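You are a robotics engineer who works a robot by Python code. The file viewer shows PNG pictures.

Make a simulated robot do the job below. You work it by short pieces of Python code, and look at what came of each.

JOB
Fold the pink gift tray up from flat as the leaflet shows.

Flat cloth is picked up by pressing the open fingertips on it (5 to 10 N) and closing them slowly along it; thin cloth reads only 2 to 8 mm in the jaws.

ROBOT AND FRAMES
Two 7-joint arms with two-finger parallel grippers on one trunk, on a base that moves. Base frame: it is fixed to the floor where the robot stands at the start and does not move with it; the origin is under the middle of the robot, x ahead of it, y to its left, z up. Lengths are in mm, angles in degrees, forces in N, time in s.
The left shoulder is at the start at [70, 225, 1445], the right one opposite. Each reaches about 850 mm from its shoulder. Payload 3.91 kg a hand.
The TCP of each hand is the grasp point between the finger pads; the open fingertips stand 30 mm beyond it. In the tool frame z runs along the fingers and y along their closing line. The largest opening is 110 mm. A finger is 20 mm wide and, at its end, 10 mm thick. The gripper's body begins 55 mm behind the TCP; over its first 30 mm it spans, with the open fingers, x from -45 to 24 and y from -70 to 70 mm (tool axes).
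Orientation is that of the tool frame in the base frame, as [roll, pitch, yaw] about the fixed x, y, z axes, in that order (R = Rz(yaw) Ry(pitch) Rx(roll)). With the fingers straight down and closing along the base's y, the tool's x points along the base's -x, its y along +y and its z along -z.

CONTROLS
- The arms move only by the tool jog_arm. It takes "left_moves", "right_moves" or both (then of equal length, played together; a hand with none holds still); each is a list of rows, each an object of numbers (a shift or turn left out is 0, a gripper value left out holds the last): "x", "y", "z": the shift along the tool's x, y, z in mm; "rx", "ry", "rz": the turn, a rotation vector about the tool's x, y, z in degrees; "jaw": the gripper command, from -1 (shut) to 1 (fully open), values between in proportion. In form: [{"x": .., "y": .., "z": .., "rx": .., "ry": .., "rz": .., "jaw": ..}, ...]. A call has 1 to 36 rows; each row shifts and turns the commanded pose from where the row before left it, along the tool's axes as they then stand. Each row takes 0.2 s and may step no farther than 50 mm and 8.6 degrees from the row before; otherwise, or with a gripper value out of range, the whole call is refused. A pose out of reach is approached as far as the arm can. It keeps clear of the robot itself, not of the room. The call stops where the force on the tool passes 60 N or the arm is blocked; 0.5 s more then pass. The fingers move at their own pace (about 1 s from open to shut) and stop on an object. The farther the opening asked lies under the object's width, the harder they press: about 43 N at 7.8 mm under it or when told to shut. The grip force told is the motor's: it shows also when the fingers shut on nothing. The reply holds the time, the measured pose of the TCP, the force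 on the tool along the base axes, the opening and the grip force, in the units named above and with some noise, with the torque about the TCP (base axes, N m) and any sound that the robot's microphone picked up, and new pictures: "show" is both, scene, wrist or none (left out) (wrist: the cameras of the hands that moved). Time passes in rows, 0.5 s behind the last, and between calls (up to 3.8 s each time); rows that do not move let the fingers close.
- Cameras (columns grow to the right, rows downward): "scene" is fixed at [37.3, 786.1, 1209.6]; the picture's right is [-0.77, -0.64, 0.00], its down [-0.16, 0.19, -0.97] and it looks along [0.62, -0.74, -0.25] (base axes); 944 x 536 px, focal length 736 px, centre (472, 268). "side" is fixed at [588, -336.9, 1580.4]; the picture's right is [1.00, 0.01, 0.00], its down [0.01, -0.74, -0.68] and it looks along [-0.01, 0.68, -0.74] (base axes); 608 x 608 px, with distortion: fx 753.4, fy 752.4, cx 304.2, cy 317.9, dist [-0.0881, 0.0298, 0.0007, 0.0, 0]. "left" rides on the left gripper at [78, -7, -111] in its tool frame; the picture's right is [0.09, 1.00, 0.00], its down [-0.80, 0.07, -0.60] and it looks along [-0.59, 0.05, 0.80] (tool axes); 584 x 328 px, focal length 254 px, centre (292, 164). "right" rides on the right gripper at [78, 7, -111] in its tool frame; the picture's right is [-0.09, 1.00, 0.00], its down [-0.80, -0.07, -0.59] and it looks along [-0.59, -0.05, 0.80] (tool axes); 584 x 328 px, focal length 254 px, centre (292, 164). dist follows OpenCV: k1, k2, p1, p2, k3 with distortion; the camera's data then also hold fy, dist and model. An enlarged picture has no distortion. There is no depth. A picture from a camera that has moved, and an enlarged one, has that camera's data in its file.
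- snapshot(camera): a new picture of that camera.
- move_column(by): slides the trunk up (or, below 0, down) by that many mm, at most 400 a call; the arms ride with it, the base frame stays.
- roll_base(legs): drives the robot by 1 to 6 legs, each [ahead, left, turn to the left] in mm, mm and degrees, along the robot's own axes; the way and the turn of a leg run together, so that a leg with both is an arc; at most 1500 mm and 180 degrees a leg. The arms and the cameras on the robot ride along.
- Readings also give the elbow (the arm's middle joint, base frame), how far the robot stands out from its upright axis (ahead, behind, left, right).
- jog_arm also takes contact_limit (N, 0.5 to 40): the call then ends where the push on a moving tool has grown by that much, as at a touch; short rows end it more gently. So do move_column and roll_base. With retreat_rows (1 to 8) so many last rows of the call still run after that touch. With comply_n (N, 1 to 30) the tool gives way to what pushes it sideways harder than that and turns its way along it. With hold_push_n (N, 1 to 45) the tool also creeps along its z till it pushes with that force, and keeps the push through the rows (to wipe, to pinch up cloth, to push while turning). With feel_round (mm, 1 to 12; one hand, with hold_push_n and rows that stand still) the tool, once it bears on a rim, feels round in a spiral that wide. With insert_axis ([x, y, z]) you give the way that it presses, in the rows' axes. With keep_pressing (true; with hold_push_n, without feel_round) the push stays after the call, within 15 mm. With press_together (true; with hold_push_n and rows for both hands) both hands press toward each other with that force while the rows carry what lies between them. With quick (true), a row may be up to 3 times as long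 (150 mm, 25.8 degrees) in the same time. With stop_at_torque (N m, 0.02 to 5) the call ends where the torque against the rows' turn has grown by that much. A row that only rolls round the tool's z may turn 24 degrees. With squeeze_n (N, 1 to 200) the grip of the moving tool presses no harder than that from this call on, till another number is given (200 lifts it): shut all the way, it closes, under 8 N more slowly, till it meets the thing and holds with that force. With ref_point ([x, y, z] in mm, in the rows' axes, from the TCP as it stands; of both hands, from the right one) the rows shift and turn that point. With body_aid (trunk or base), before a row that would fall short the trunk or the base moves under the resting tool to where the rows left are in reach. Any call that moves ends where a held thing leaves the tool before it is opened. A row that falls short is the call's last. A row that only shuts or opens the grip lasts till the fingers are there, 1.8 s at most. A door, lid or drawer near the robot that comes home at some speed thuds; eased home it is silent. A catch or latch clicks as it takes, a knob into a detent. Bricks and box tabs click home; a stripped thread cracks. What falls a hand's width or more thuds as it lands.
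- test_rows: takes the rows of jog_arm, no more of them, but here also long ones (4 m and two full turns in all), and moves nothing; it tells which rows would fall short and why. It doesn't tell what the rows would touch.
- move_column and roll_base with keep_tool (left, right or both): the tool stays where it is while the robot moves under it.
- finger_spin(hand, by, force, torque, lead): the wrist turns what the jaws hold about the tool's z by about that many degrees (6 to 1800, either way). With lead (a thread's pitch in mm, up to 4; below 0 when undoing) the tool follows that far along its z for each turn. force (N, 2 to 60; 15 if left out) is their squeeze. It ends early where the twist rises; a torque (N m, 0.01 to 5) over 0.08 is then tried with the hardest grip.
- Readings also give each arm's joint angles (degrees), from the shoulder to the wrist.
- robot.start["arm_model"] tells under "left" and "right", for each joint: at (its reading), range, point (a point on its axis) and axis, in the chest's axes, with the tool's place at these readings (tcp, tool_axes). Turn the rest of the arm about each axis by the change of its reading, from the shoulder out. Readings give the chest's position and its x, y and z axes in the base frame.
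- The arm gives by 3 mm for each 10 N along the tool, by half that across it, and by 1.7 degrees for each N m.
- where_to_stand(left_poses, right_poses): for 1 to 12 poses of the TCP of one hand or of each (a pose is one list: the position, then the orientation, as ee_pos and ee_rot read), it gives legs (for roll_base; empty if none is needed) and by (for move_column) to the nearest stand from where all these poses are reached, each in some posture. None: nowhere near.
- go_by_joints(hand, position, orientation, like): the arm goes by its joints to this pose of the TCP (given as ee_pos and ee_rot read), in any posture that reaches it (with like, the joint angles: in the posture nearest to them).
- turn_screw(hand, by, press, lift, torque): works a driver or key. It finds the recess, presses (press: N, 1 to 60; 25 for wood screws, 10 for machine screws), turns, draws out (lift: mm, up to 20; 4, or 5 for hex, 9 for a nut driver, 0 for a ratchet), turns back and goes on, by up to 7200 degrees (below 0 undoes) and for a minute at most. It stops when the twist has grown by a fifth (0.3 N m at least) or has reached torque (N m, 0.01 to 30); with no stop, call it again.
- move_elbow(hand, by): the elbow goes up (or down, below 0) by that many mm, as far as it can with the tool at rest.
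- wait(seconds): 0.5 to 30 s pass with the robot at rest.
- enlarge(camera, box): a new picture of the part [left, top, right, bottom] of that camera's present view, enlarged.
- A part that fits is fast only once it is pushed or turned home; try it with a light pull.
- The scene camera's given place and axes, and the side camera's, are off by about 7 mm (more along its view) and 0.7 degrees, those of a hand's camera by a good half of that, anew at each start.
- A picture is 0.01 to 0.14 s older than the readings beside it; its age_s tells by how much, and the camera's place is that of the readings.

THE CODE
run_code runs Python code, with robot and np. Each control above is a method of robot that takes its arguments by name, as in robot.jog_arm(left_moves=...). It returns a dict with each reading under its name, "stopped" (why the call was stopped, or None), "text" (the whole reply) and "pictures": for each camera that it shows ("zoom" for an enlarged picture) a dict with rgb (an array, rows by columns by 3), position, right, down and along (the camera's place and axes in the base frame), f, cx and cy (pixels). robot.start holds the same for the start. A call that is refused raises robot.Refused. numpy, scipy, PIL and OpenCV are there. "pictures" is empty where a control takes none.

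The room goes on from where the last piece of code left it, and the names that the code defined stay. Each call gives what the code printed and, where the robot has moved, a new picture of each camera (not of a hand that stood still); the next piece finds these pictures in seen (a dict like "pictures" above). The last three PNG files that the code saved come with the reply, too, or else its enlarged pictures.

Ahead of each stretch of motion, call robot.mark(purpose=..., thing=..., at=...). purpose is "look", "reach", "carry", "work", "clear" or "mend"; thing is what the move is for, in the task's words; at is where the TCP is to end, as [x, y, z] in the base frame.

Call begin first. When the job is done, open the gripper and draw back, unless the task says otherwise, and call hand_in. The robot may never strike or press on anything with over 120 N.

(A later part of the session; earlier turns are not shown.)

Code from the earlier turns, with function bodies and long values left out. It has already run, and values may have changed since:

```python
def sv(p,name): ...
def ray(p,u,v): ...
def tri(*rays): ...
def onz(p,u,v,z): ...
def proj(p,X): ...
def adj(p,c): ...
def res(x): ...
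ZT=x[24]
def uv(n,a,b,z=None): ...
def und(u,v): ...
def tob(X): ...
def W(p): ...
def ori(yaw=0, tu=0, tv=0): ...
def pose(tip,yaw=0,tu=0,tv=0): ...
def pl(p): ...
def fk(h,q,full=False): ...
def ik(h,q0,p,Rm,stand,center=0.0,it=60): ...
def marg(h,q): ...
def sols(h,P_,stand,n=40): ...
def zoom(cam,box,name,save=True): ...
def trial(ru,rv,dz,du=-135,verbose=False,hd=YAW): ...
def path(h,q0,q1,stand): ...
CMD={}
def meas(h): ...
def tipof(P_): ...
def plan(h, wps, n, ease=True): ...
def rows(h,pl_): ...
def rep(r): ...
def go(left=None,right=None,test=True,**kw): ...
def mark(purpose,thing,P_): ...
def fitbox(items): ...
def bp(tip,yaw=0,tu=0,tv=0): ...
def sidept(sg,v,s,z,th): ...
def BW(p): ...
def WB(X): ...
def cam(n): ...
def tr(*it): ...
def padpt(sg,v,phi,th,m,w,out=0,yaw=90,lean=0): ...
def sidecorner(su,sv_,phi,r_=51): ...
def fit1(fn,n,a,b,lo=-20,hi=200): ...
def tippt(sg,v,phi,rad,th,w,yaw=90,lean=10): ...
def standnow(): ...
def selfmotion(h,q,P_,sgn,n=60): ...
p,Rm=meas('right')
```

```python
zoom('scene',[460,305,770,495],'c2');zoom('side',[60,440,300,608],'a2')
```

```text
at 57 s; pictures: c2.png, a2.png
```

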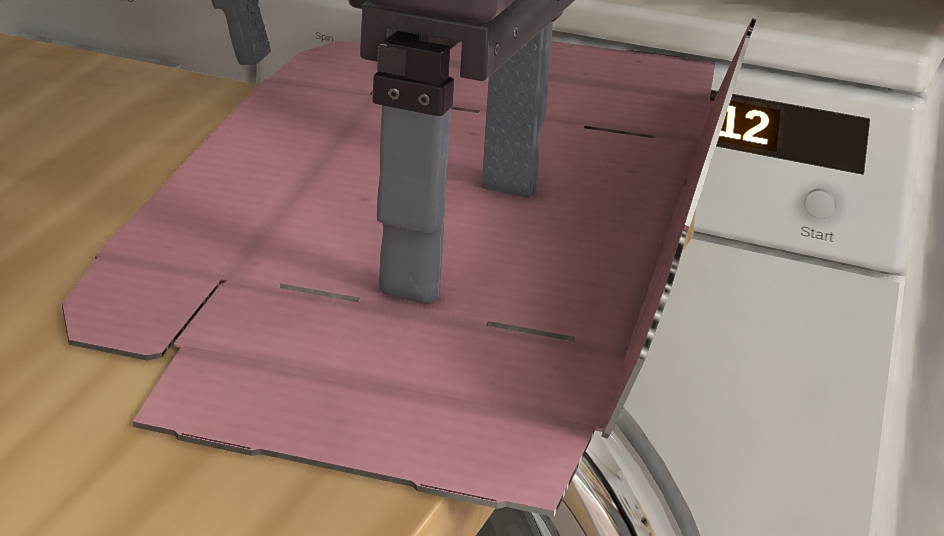

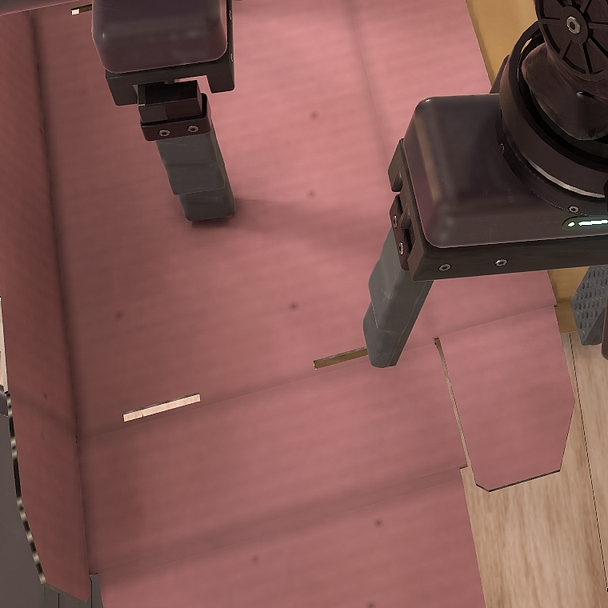

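```python
BX=fitbox([('a2',437,338,(72.4,-103.7)),('a2',162,407.5,(-37.7,-101.4)),('a2',72,11,(-52.6,101.3)),('c2',222,281,(72.4,103.7)),('c2',134,422,(65.7,213.2)),('c2',555,511,(-65.7,213.2))])
CMD['right']=meas('right');print(WB(CMD['right'][0]+CMD['right'][1].apply([0,-38,30])))
mark('work','far long wall of the tray',tippt(1,-90,143,39,0,76))
r=go(right=plan('right',[(padpt(1,-116.8,0,18,19,76,0),76)]+[(padpt(1,-116.8,f,18,19,76,o),76,1.5) for f,o in[(6,-1.3),(14,-2),(24,-2),(35,-2)]],14))
zoom('scene',[440,270,700,440],'c2')
```

```text
box [-126.2  -48.2] 6.34 res [1.1 0.7 0.6 2.1 0.1 0.3]
[ 124.6 -117.4    6.2]
t 60.5 stopped: None
left tip [-130.9  -13.1    0.8] cmd [-132.6  -11.2   -6. ] rot err [ 0.1 -0.1  0.3] F [-4.3  1.1 28.9] M [0.23, 0.13, 0.11] w 99.4 0.1 q [ -1.   1. -34.  87.  -4. -85.  38.] elb [-425.  194.  270.]
right tip [ -40.7 -155.3   22.6] cmd [ -43.6 -156.5   21.8] rot err [ 0.2 -0.7  0.3] F [ 4.5  0.8 -0.9] M [0.03, -0.16, -0.08] w 76.7 3.0 q [  68.    9. -110.   46.  -73.    9.   33.] elb [-159. -283.  454.]
  > right joints allow a turn about the tool's z of: [150.0, -230.0]
at 60 s; pictures: scene, right, side, c2.png
```

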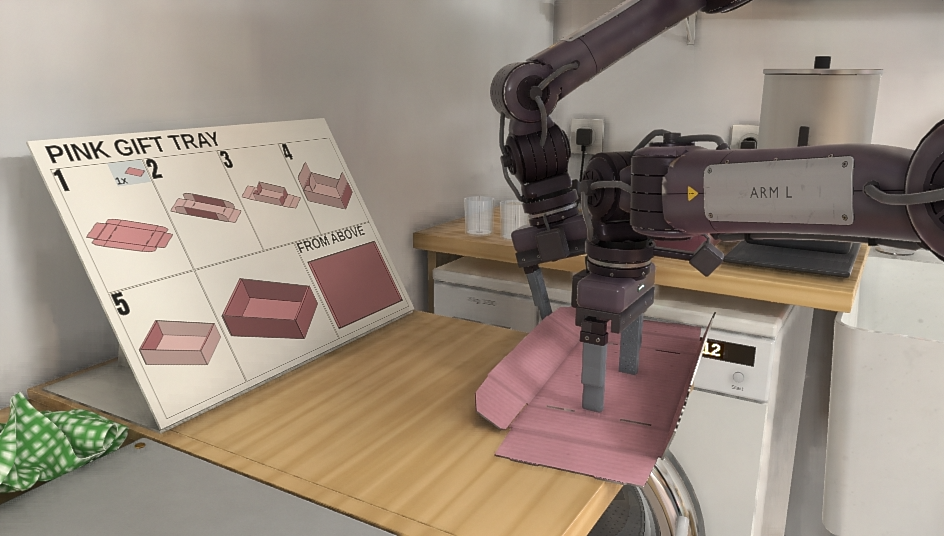

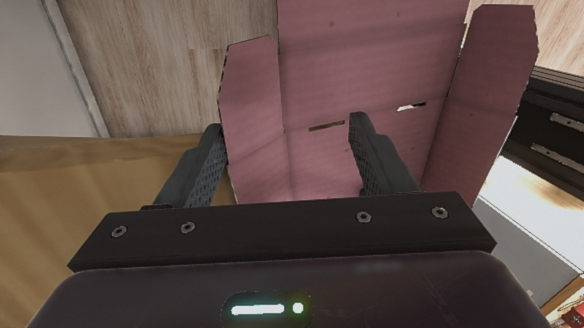

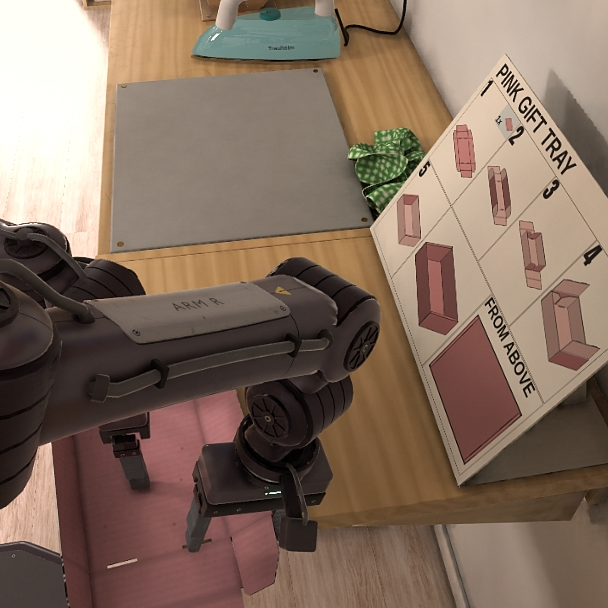

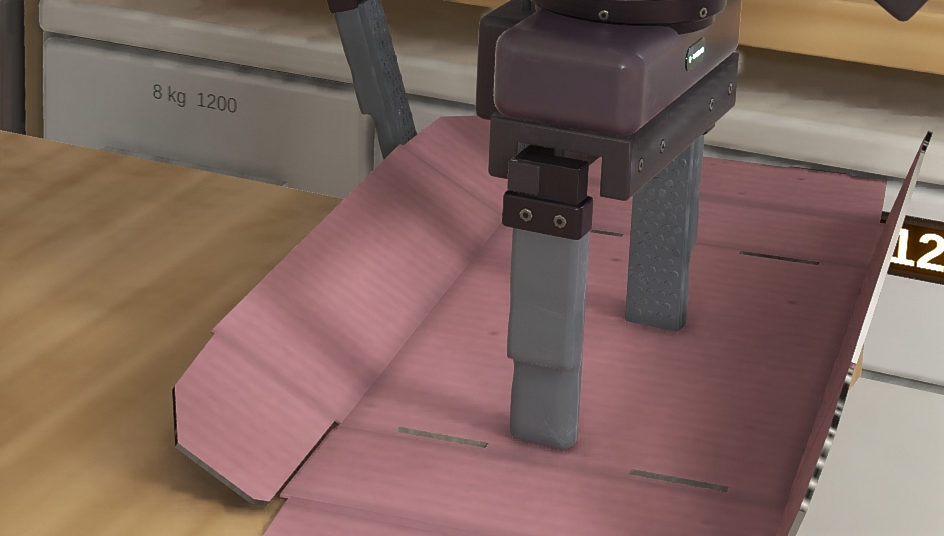

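```python
wp=[(padpt(1,-116.8,48,18,17,76,-2),76),(padpt(1,-116.8,62,18,14,76,-1.5),76)]+[(tippt(1,v,f,39,th,76,90,l),76) for v,f,th,l in[(-116,80,17,0),(-106,96,12,3),(-96,112,6,6),(-95,128,2,8),(-95,140,0,8),(-95,151,0,8)]]
PL=plan('right',wp,18,False)
r=go(right=PL,contact_limit=13)
zoom('scene',[440,270,700,440],'c2')
rep(robot.wait(seconds=3))
```

```text
t 65.2 stopped: None
left tip [-130.9  -13.2    0.7] cmd [-132.6  -11.2   -6. ] rot err [-0.  -0.3  0.2] F [-3.8  1.2 28.3] M [0.15, 0.12, 0.05] w 99.4 0.3 q [ -1.   1. -34.  86.  -4. -85.  37.] elb [-423.  192.  273.]
right tip [-115.  -143.7   25.2] cmd [-115.5 -142.6   20.5] rot err [ 0.4 -1.   0.4] F [2.9 0.6 7.8] M [0.02, -0.36, 0.06] w 76.5 1.2 q [  68.   36. -111.   94.  -49.  -15.   46.] elb [-205. -415.  469.]
  > right joints allow a turn about the tool's z of: [140.0, -240.0]
t 68.9 stopped: None
left tip [-130.9  -13.2    0.7] cmd [-132.6  -11.2   -6. ] rot err [ 0.1 -0.2  0.1] F [-3.4  0.8 28.1] M [0.16, 0.14, 0.04] w 99.4 0.3 q [ -1.   1. -34.  86.  -5. -85.  37.] elb [-423.  192.  273.]
right tip [-114.5 -143.3   23.5] cmd [-115.5 -142.6   20.5] rot err [ 0.4 -0.8  0.4] F [ 1.  -0.8  6.1] M [0.02, -0.25, -0.01] w 76.1 0.8 q [  68.   36. -111.   94.  -49.  -15.   46.] elb [-207. -412.  467.]
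at 69 s; pictures: scene, right, side, c2.png
```

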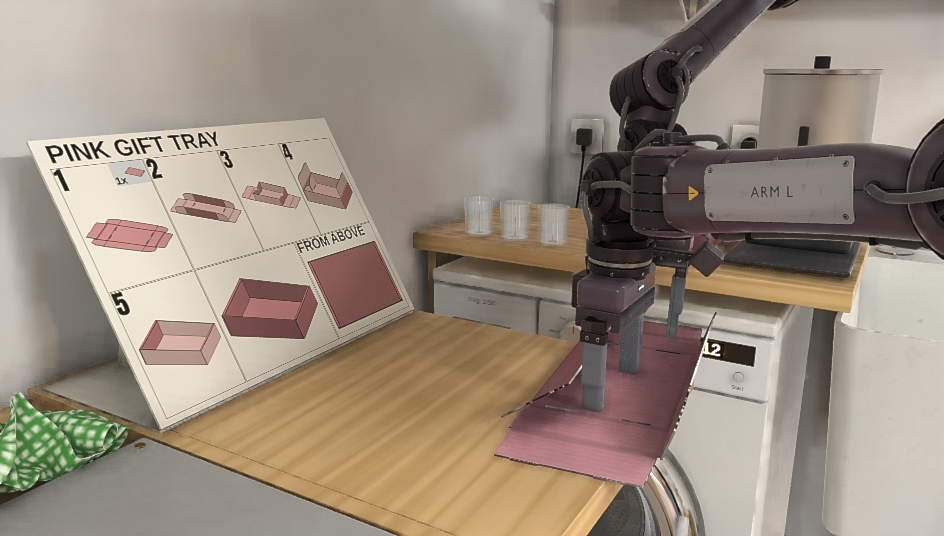

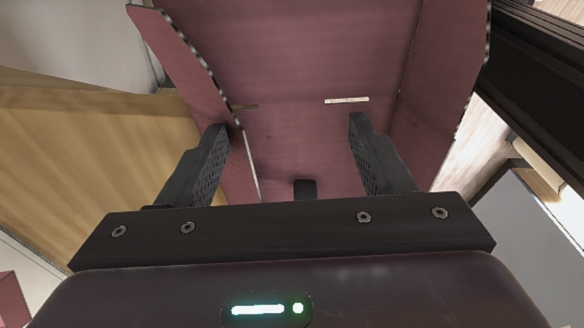

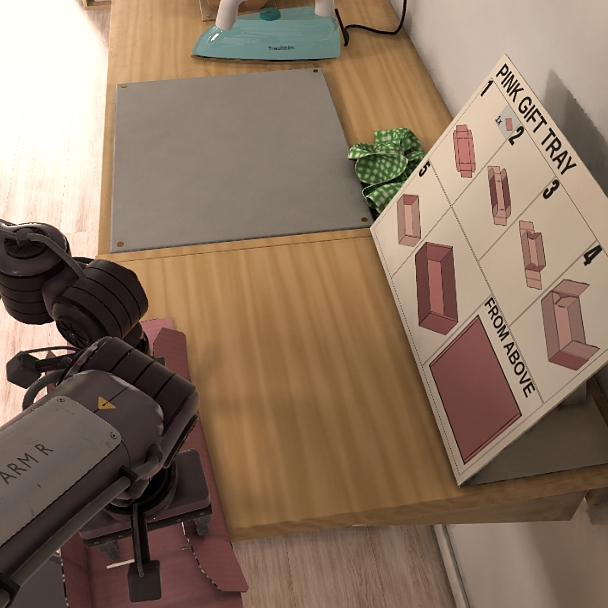

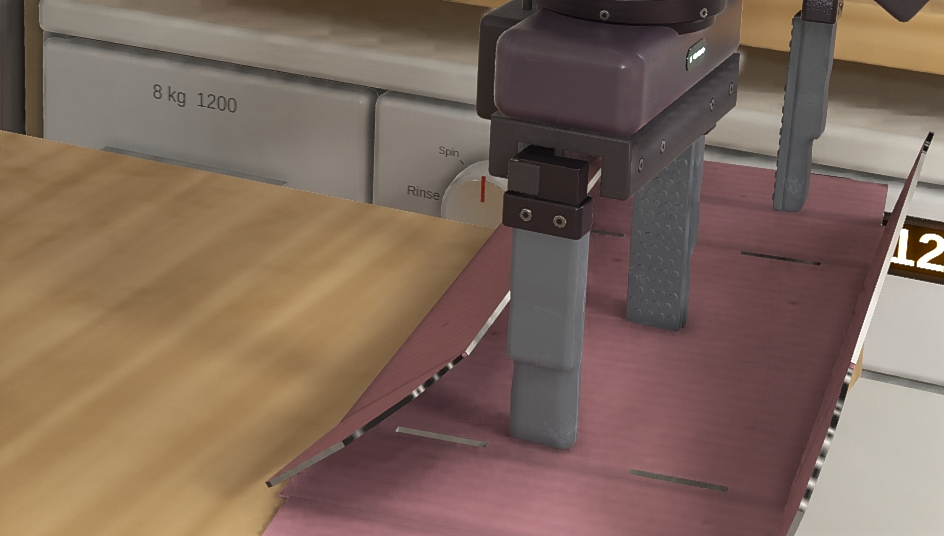

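```python
print(fit1(lambda f:sidecorner(1,1,f),'c2',467,352))
def earpt(su,sv_,s,d,z=26,lean=8):
    return bp([su*(72+s),sv_*(103.7+d),z],-90*sv_,0,sv_*lean)
mark('reach','far ear at the right end',earpt(1,-1,47,42))
r=go(right=plan('right',[(tippt(1,-96,125,41,0,76,90,8),76,1.5),(tippt(1,-98,100,45,0,76,90,8),76,1.5),(earpt(1,-1,-18,2,52),36),(earpt(1,-1,5,15,62),36),(earpt(1,-1,44,38,60),36),(earpt(1,-1,48,42,26),36)],16))
zoom('scene',[440,270,740,500],'c2');zoom('side',[30,400,300,608],'a')
```

```text
(142.0, 6.5)
t 73.2 stopped: None
left tip [-130.8  -13.3    0.8] cmd [-132.6  -11.2   -6. ] rot err [ 0.1 -0.2  0.1] F [-2.3  1.3 28.7] M [0.18, 0.14, -0.01] w 99.4 0.2 q [ -1.   1. -34.  86.  -5. -85.  37.] elb [-423.  192.  273.]
right tip [   8.5 -180.7   28.5] cmd [   9.1 -179.8   26. ] rot err [ 0.3 -0.2  0.4] F [-0.3  0.5 -0.2] M [-0.0, -0.02, 0.03] w 35.8 0.1 q [  71.   27. -109.   66.  -53.    2.   33.] elb [-178. -371.  475.]
  > right joints allow a turn about the tool's z of: [280.0, -230.0]
at 73 s; pictures: scene, right, side, c2.png, a.png
```

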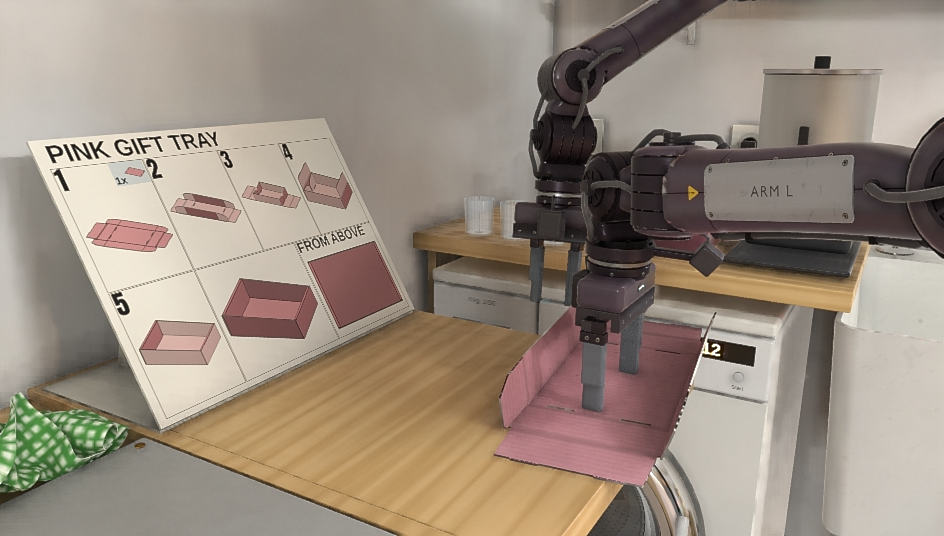

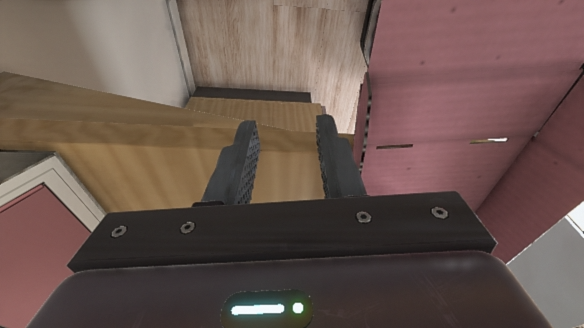

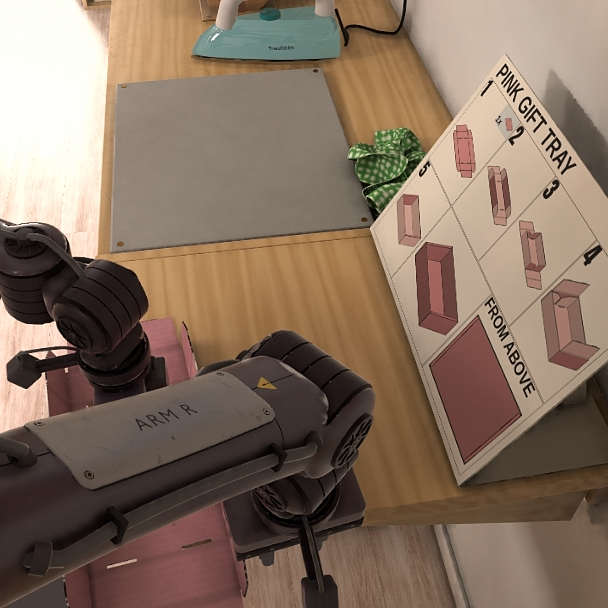

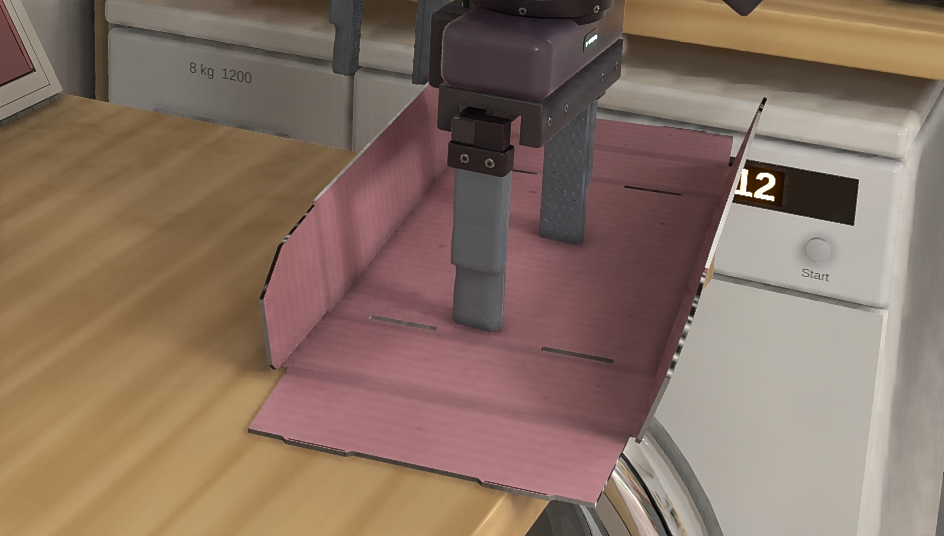

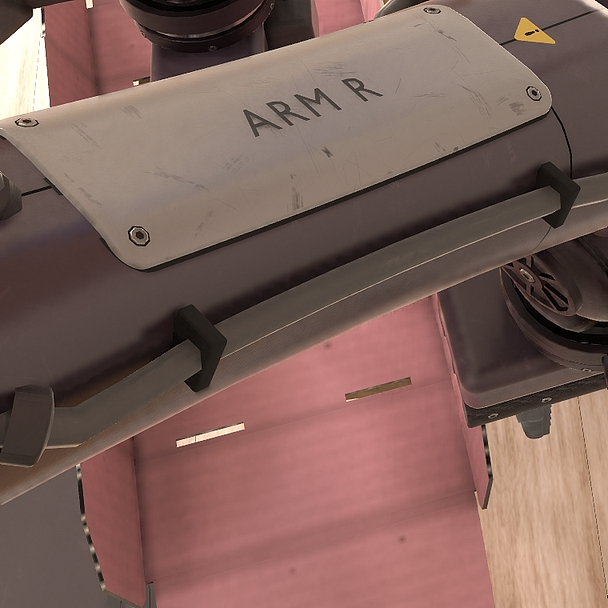

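```python
BX=fitbox([('a',378.5,388.5,(37.7,-101.4)),('a',210,434.5,(-37.7,-101.4)),('c2',403,322,(37.7,101.4)),('c2',577,354.5,(-37.7,101.4)),('c2',249,429,(65.7,213.2)),('c2',596,501,(-65.7,213.2))])
print(fit1(lambda f:sidecorner(1,1,f),'c2',315,202),fit1(lambda f:sidecorner(-1,1,f),'c2',705,270))
```

```text
box [-126.5  -49.1] 5.98 res [0.3 0.4 0.4 0.3 0.7 1.1]
(82.5, 1.4) (74.0, 0.8)
at 73 s; pictures: none, as the robot has not moved
```

```python
CMD['right']=meas('right')
mark('work','far ear at the right end',earpt(1,-1,-7.5,-28))
r=go(right=plan('right',[(earpt(1,-1,s,d),36) for s,d in[(20,44),(2,38),(-6,24),(-7,8),(-7.5,-10)]],10))
r=go(right=plan('right',[(earpt(1,-1,-7.5,-29),36)],4,False),contact_limit=6)
zoom('right',[170,40,410,200],'b')
```

```text
t 75.5 stopped: None
left tip [-130.7  -13.3    0.8] cmd [-132.6  -11.2   -6. ] rot err [ 0.1 -0.2  0.1] F [-3.2  0.4 27.8] M [0.14, 0.08, 0.04] w 99.4 0.2 q [ -1.   1. -34.  86.  -4. -85.  37.] elb [-423.  192.  271.]
right tip [ -52.5 -134.5   25.6] cmd [ -52.6 -135.5   26. ] rot err [-0.   0.1 -0.2] F [-0.2 -0.7  0.3] M [-0.03, -0.01, 0.0] w 35.8 0.0 q [  69.   28. -109.   79.  -53.   -7.   44.] elb [-188. -376.  468.]
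  > right joints allow a turn about the tool's z of: [270.0, -240.0]
t 76.7 stopped: None
left tip [-129.5  -13.     0.2] cmd [-132.6  -11.2   -6. ] rot err [ 0.1 -0.3  0.1] F [-2.9  0.2 27.6] M [0.12, 0.16, 0.05] w 99.4 0.0 q [ -1.   1. -34.  86.  -4. -85.  37.] elb [-423.  192.  271.]
right tip [ -53.  -115.4   24. ] cmd [ -54.5 -116.6   26. ] rot err [-0.   0.2 -0.2] F [-0.3 -0.5  0.4] M [-0.02, 0.04, 0.0] w 35.8 0.3 q [  68.   26. -108.   78.  -53.   -8.   45.] elb [-179. -363.  461.]
  > right joints allow a turn about the tool's z of: [270.0, -240.0]
at 77 s; pictures: scene, right, side, b.png
```

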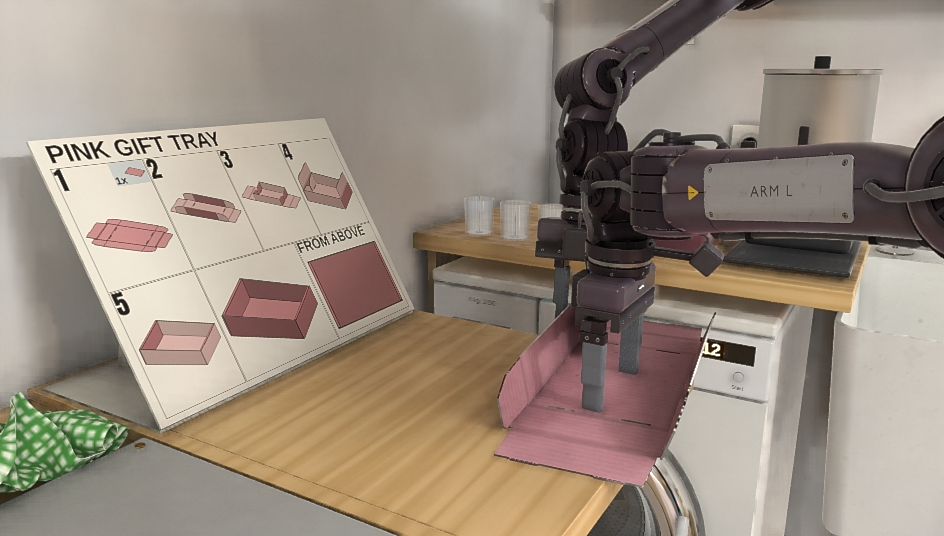

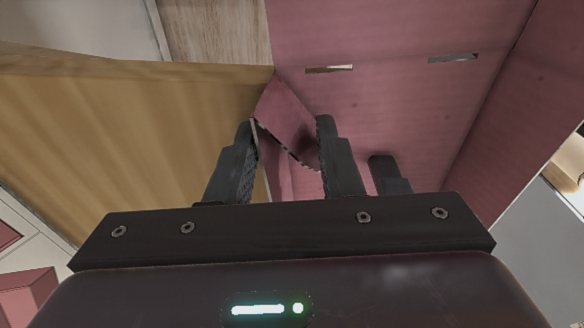

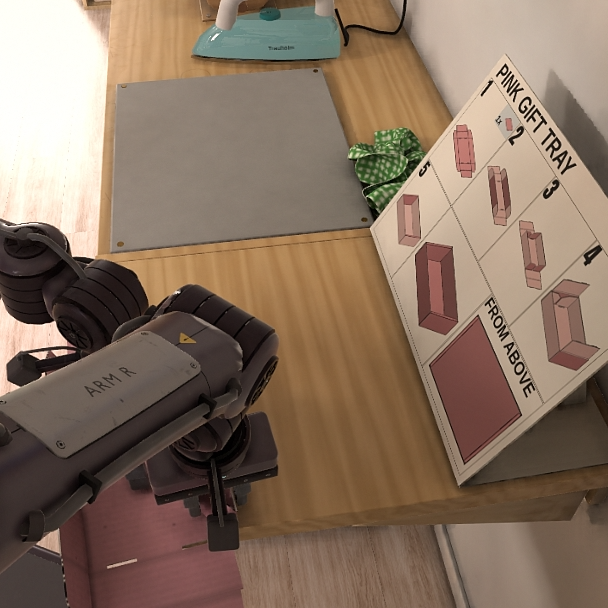

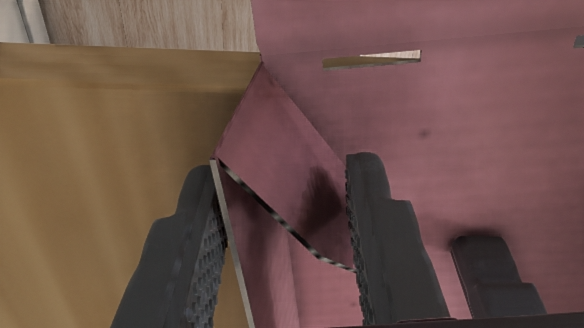

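```python
def earp(su,sv_,phi,al,a,h):
    f=np.radians(phi);al=np.radians(al)
    eh=np.array([su*np.cos(f),0,np.sin(f)]);nin=np.array([-su*np.sin(f),0,np.cos(f)])
    return np.array([su*72,sv_*103.7,-0.6])+h*eh+a*(np.cos(al)*np.array([0,sv_,0])+np.sin(al)*nin)
ph=fit1(lambda f:sidecorner(1,-1,f),'b',213,160);print(ph,fit1(lambda a:earp(1,-1,ph[0],a,42,47),'b',313,253))
rep(robot.wait(seconds=6))
```

```text
(75.5, 10.4) (149.5, 2.0)
t 82.7 stopped: None
left tip [-129.3  -13.1    0.2] cmd [-132.6  -11.2   -6. ] rot err [-0.  -0.3  0.2] F [-2.1  1.3 27.3] M [0.18, 0.11, 0.04] w 99.4 0.1 q [ -1.   1. -34.  86.  -4. -85.  38.] elb [-423.  192.  271.]
right tip [ -53.  -115.5   24.1] cmd [ -54.5 -116.6   26. ] rot err [ 0.1  0.2 -0.2] F [ 0.4 -0.3 -0.1] M [-0.03, -0.0, 0.05] w 35.8 0.3 q [  68.   26. -108.   78.  -53.   -8.   45.] elb [-181. -364.  465.]
at 83 s; pictures: scene, side
```

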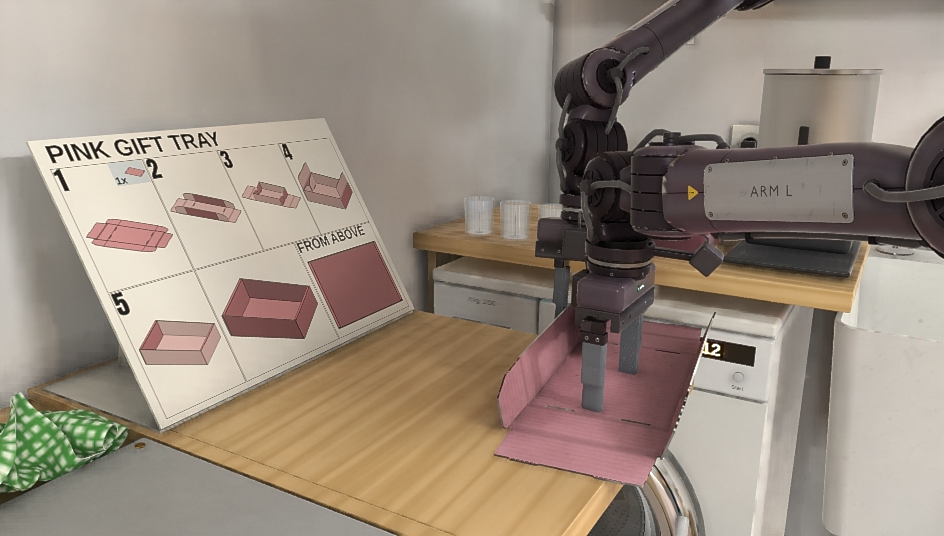

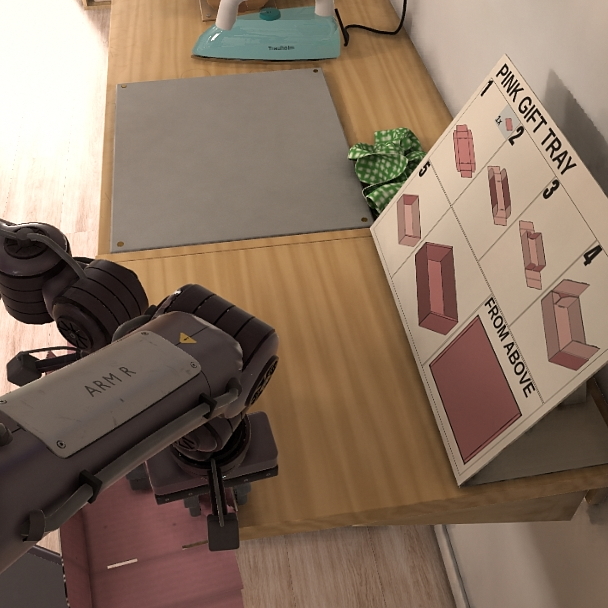

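```python
mark('reach','near long wall of the tray',tippt(-1,-86,68,41,0,36,90,8))
r=go(right=plan('right',[(earpt(1,-1,-7,-5,32),36,1.5),(earpt(1,-1,-8,16,46),36,1.5),(earpt(1,-1,-22,20,64),36),(earpt(-1,-1,-8,-14,62),36),(tippt(-1,-86,66,42,0,36,90,8),36,1.5)],16))
zoom('side',[30,400,300,608],'a')
```

```text
t 86.3 stopped: None
left tip [-129.1  -13.2    0.2] cmd [-132.6  -11.2   -6. ] rot err [-0.1 -0.6  0.4] F [ 2.   0.7 27.4] M [0.23, 0.05, 0.06] w 99.4 0.1 q [ -0.   1. -34.  86.  -4. -85.  37.] elb [-424.  194.  270.]
right tip [-195.6 -142.2   44.5] cmd [-188.9 -142.1   38.9] rot err [-0.6  1.3  0.2] F [-10.8  -5.   19.4] M [-0.3, 0.71, 0.0] w 37.2 5.9 q [  66.   41. -112.  108.  -52.  -23.   54.] elb [-218. -433.  473.]
  > right joints allow a turn about the tool's z of: [130.0, -240.0]
at 86 s; pictures: scene, right, side, a.png
```

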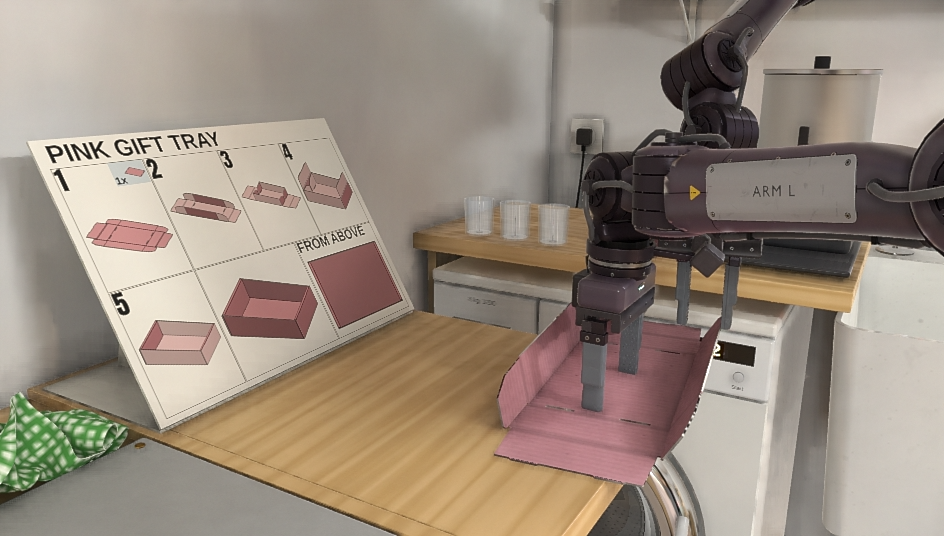

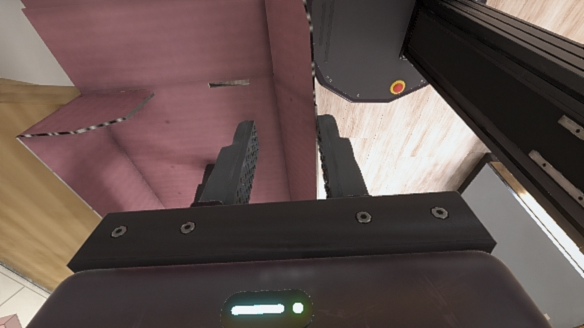

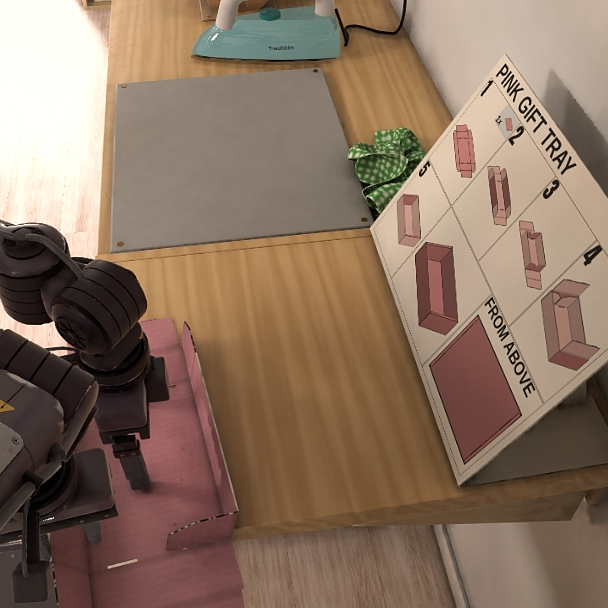

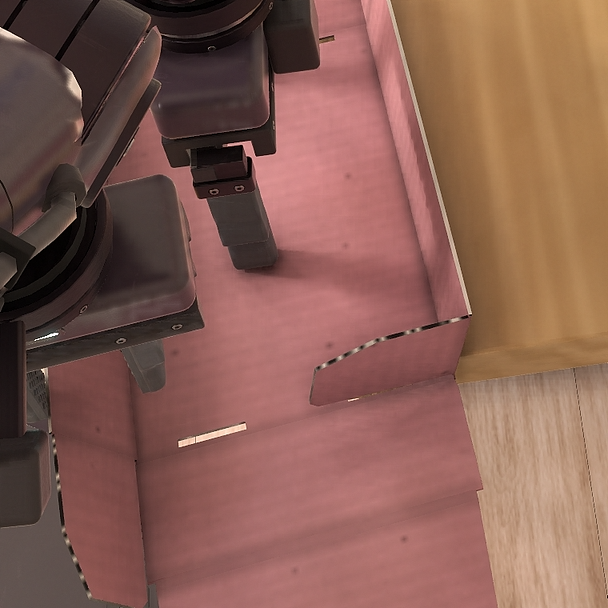

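```python
mark('mend','near long wall of the tray',earpt(-1,-1,11,-18,36))
r=go(right=plan('right',[(earpt(-1,-1,2,-18,57),36),(earpt(-1,-1,11,-18,55),36),(earpt(-1,-1,11,-18,36),36)],7))
assert np.linalg.norm(r['right_force'])<3
CMD['right']=meas('right')
mark('work','near long wall of the tray',tippt(-1,-86,150,39,0,36,90,8))
r=go(right=plan('right',[(tippt(-1,-86,f,rd,0,36,90,8),36) for f,rd in[(68,40),(82,39),(96,39),(110,39),(125,39),(140,39),(151,39)]],14,False),contact_limit=13)
zoom('scene',[560,280,860,500],'c2')
rep(robot.wait(seconds=9))
```

```text
t 88.1 stopped: None
left tip [-129.1  -13.1    0.2] cmd [-132.6  -11.2   -6. ] rot err [-0.1 -0.2  0.4] F [-1.8  1.7 27. ] M [0.13, 0.13, 0.13] w 99.4 0.1 q [ -1.   1. -34.  86.  -4. -85.  38.] elb [-426.  192.  272.]
right tip [-200.  -142.7   35.2] cmd [-200.1 -142.9   36. ] rot err [-0.1 -0.1 -0.1] F [-0.7  0.5 -0.3] M [0.04, 0.01, -0.01] w 36.0 0.1 q [  65.   42. -113.  109.  -50.  -26.   53.] elb [-227. -436.  463.]
  > right joints allow a turn about the tool's z of: [130.0, -240.0]
t 91.4 stopped: None
left tip [-129.   -13.2    0.2] cmd [-132.6  -11.2   -6. ] rot err [-0.  -0.3  0.3] F [-2.6  1.  27.6] M [0.13, 0.09, 0.13] w 99.4 0.1 q [ -0.   1. -34.  86.  -4. -85.  38.] elb [-420.  194.  273.]
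right tip [-139.6 -136.5   24. ] cmd [-137.7 -136.7   20.5] rot err [-0.2  0.6  0.1] F [-2.2 -1.1  8.1] M [-0.08, 0.23, -0.03] w 36.1 1.1 q [  66.   36. -111.   96.  -51.  -17.   49.] elb [-209. -410.  464.]
  > right joints allow a turn about the tool's z of: [140.0, -240.0]
t 101.0 stopped: None
left tip [-128.   -14.2    0.3] cmd [-132.6  -11.2   -6. ] rot err [-0.  -0.3  0.4] F [-0.8  0.7 27. ] M [0.18, 0.1, 0.18] w 99.4 0.0 q [ -1.   1. -34.  86.  -4. -85.  38.] elb [-422.  193.  269.]
right tip [-137.8 -136.5   23.2] cmd [-137.7 -136.7   20.5] rot err [-0.2  0.5  0.1] F [-1.5 -0.6  5.7] M [-0.05, 0.12, -0.05] w 35.8 0.8 q [  66.   36. -111.   96.  -51.  -18.   49.] elb [-210. -411.  462.]
at 101 s; pictures: scene, right, side, c2.png
```

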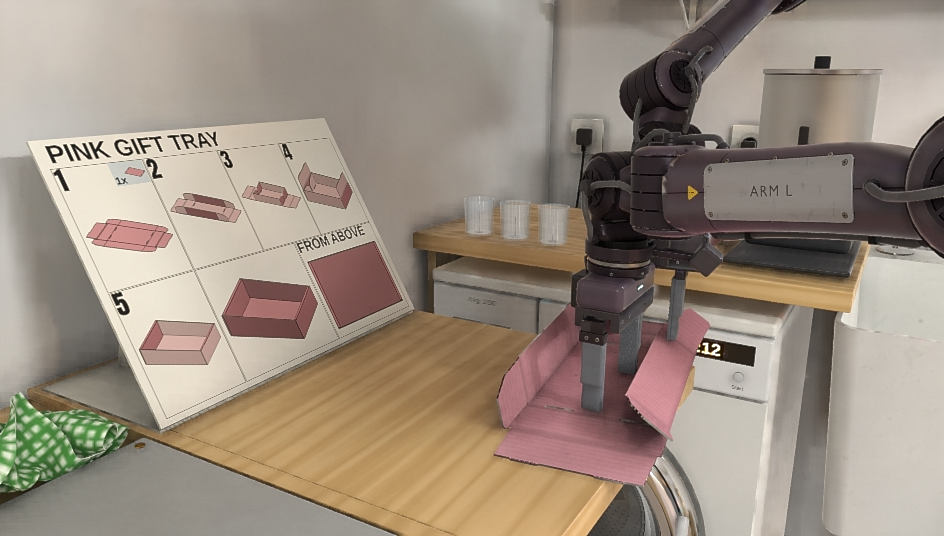

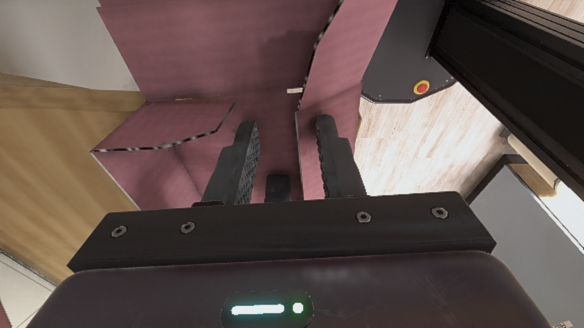

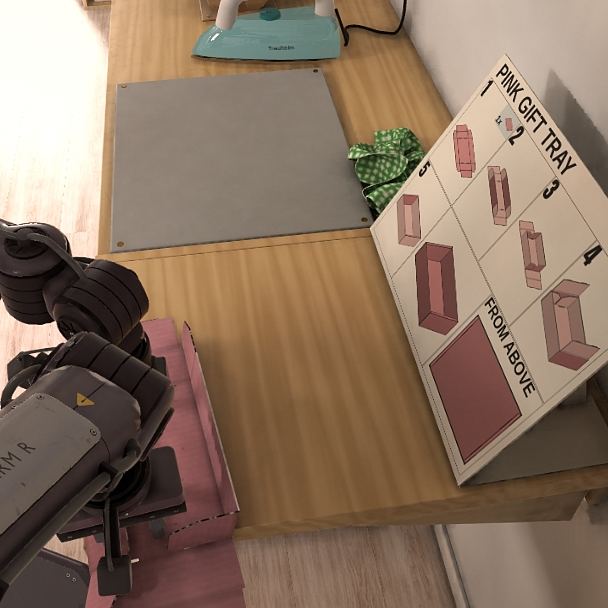

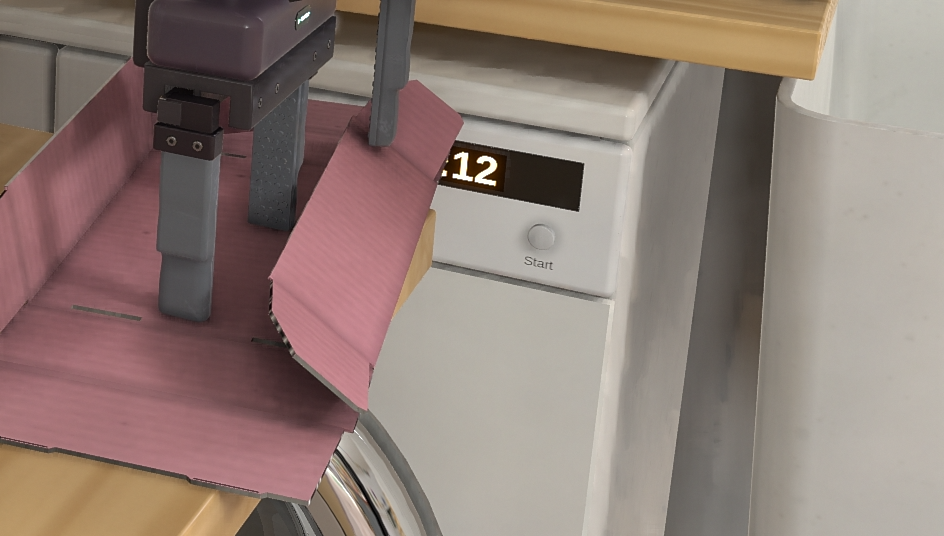

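```python
mark('reach','near ear at the right end',earpt(-1,-1,54,42))
r=go(right=plan('right',[(tippt(-1,-87,125,41,0,36,90,8),36,1.5),(tippt(-1,-89,102,46,0,36,90,8),36,1.5),(earpt(-1,-1,-6,-8,58),36),(earpt(-1,-1,12,12,63),36),(earpt(-1,-1,50,38,60),36),(earpt(-1,-1,54,42,26),36)],16))
zoom('scene',[440,270,740,500],'c2');zoom('side',[30,400,300,608],'a')
```

```text
t 104.6 stopped: None
left tip [-127.9  -14.3    0.3] cmd [-132.6  -11.2   -6. ] rot err [-0.  -0.3  0.6] F [-0.9  0.9 27.2] M [0.16, 0.08, 0.13] w 99.4 0.5 q [ -1.   1. -34.  86.  -4. -85.  38.] elb [-422.  192.  271.]
right tip [-235.2 -207.    25.8] cmd [-236.6 -207.1   26. ] rot err [-0.1  0.2 -0.1] F [-0.2 -0.3  0.3] M [-0.01, 0.01, -0.02] w 36.0 0.0 q [  64.   54. -118.  114.  -42.  -27.   42.] elb [-272. -485.  478.]
  > right joints allow a turn about the tool's z of: [140.0, -220.0]
at 105 s; pictures: scene, right, side, c2.png, a.png
```

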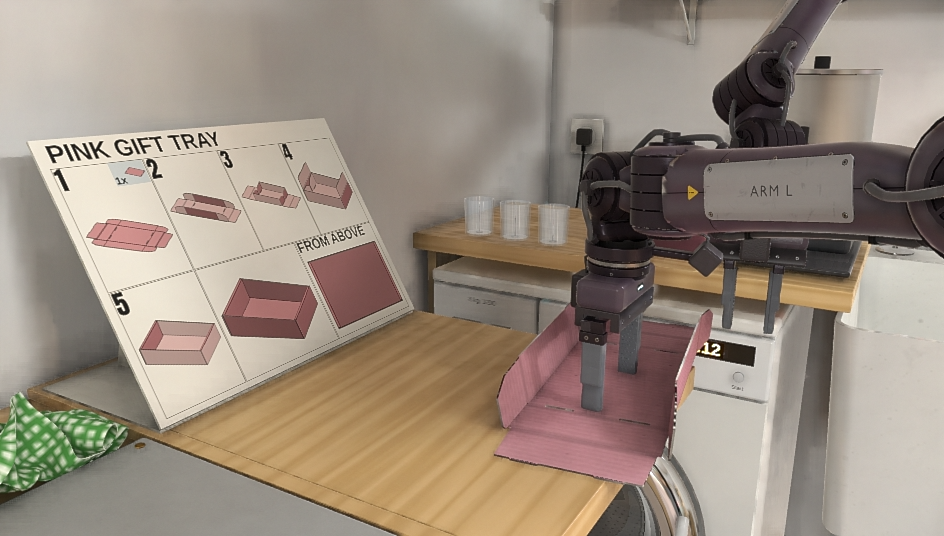

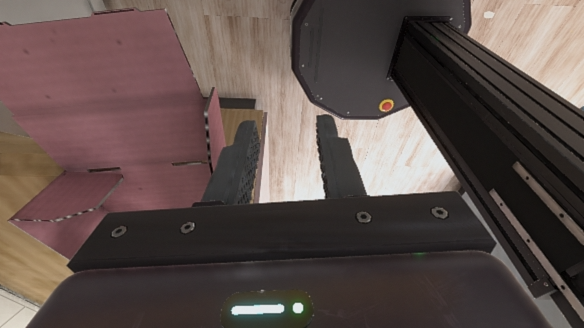

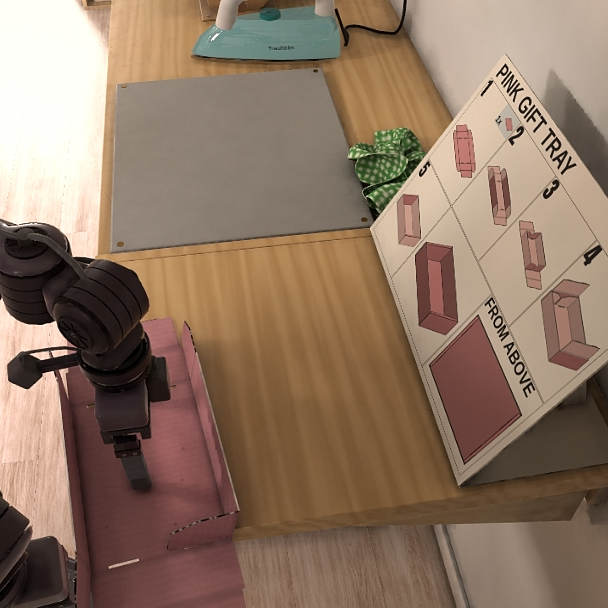

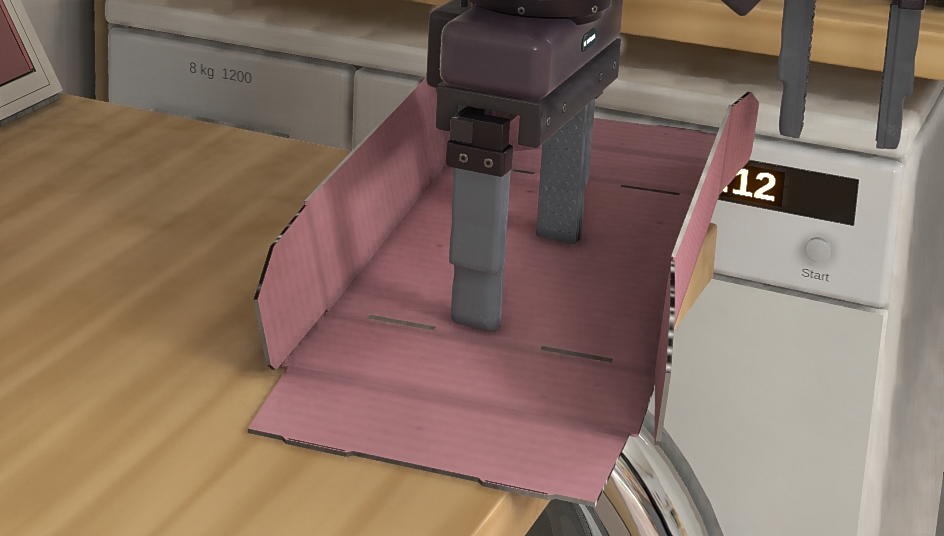

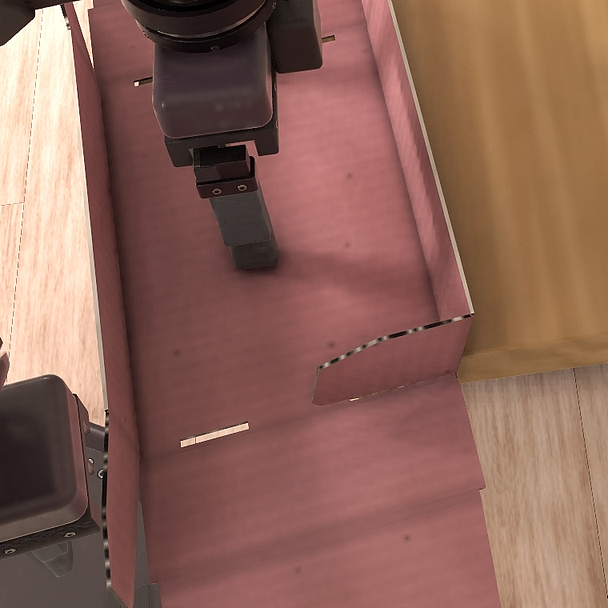

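```python
BX=fitbox([('a',214.5,434.5,(-37.7,-101.4)),('a',135,83,(-52.6,101.4)),('a',334,38,(52.6,101.4)),('c2',401.5,322,(37.7,101.4)),('c2',576.5,354,(-37.7,101.4)),('c2',249,429,(65.7,213.2))])
print(fit1(lambda f:sidecorner(1,1,f),'c2',306,203),fit1(lambda f:sidecorner(-1,1,f),'c2',673,258),fit1(lambda f:sidecorner(1,-1,f),'a',472,314),fit1(lambda f:sidecorner(-1,-1,f),'a',105,408),fit1(lambda a:earp(1,-1,79,a,66.6,34),'a',318,369))
CMD['right']=meas('right')
mark('work','near ear at the right end',earpt(-1,-1,-14,-32))
r=go(right=plan('right',[(earpt(-1,-1,s,d),36) for s,d in[(18,44),(-2,38),(-10,24),(-11,8),(-14,-12),(-14.5,-32)]],14))
zoom('right',[170,40,410,200],'b');zoom('side',[30,400,300,608],'a')
```

```text
box [-125.3  -49.1] 6.22 res [0.2 0.7 0.5 0.1 0.5 0.6]
(78.75, 0.3) (87.75, 1.0) (79.0, 0.7) (87.25, 3.9) (86.75, 0.4)
t 107.6 stopped: None
left tip [-127.8  -14.3    0.3] cmd [-132.6  -11.2   -6. ] rot err [-0.  -0.4  0.3] F [-1.6  1.1 27.3] M [0.15, 0.06, 0.14] w 99.4 0.1 q [ -1.   1. -34.  86.  -4. -85.  38.] elb [-425.  194.  272.]
right tip [-176.5 -126.3   26.1] cmd [-174.7 -126.6   26. ] rot err [ 0.1 -0.2 -0.3] F [ 0.7 -0.5  0.4] M [-0.03, 0.01, -0.01] w 36.3 0.8 q [  64.   37. -112.  103.  -50.  -23.   52.] elb [-211. -419.  459.]
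  > right joints allow a turn about the tool's z of: [130.0, -240.0]
at 108 s; pictures: scene, right, side, b.png, a.png
```

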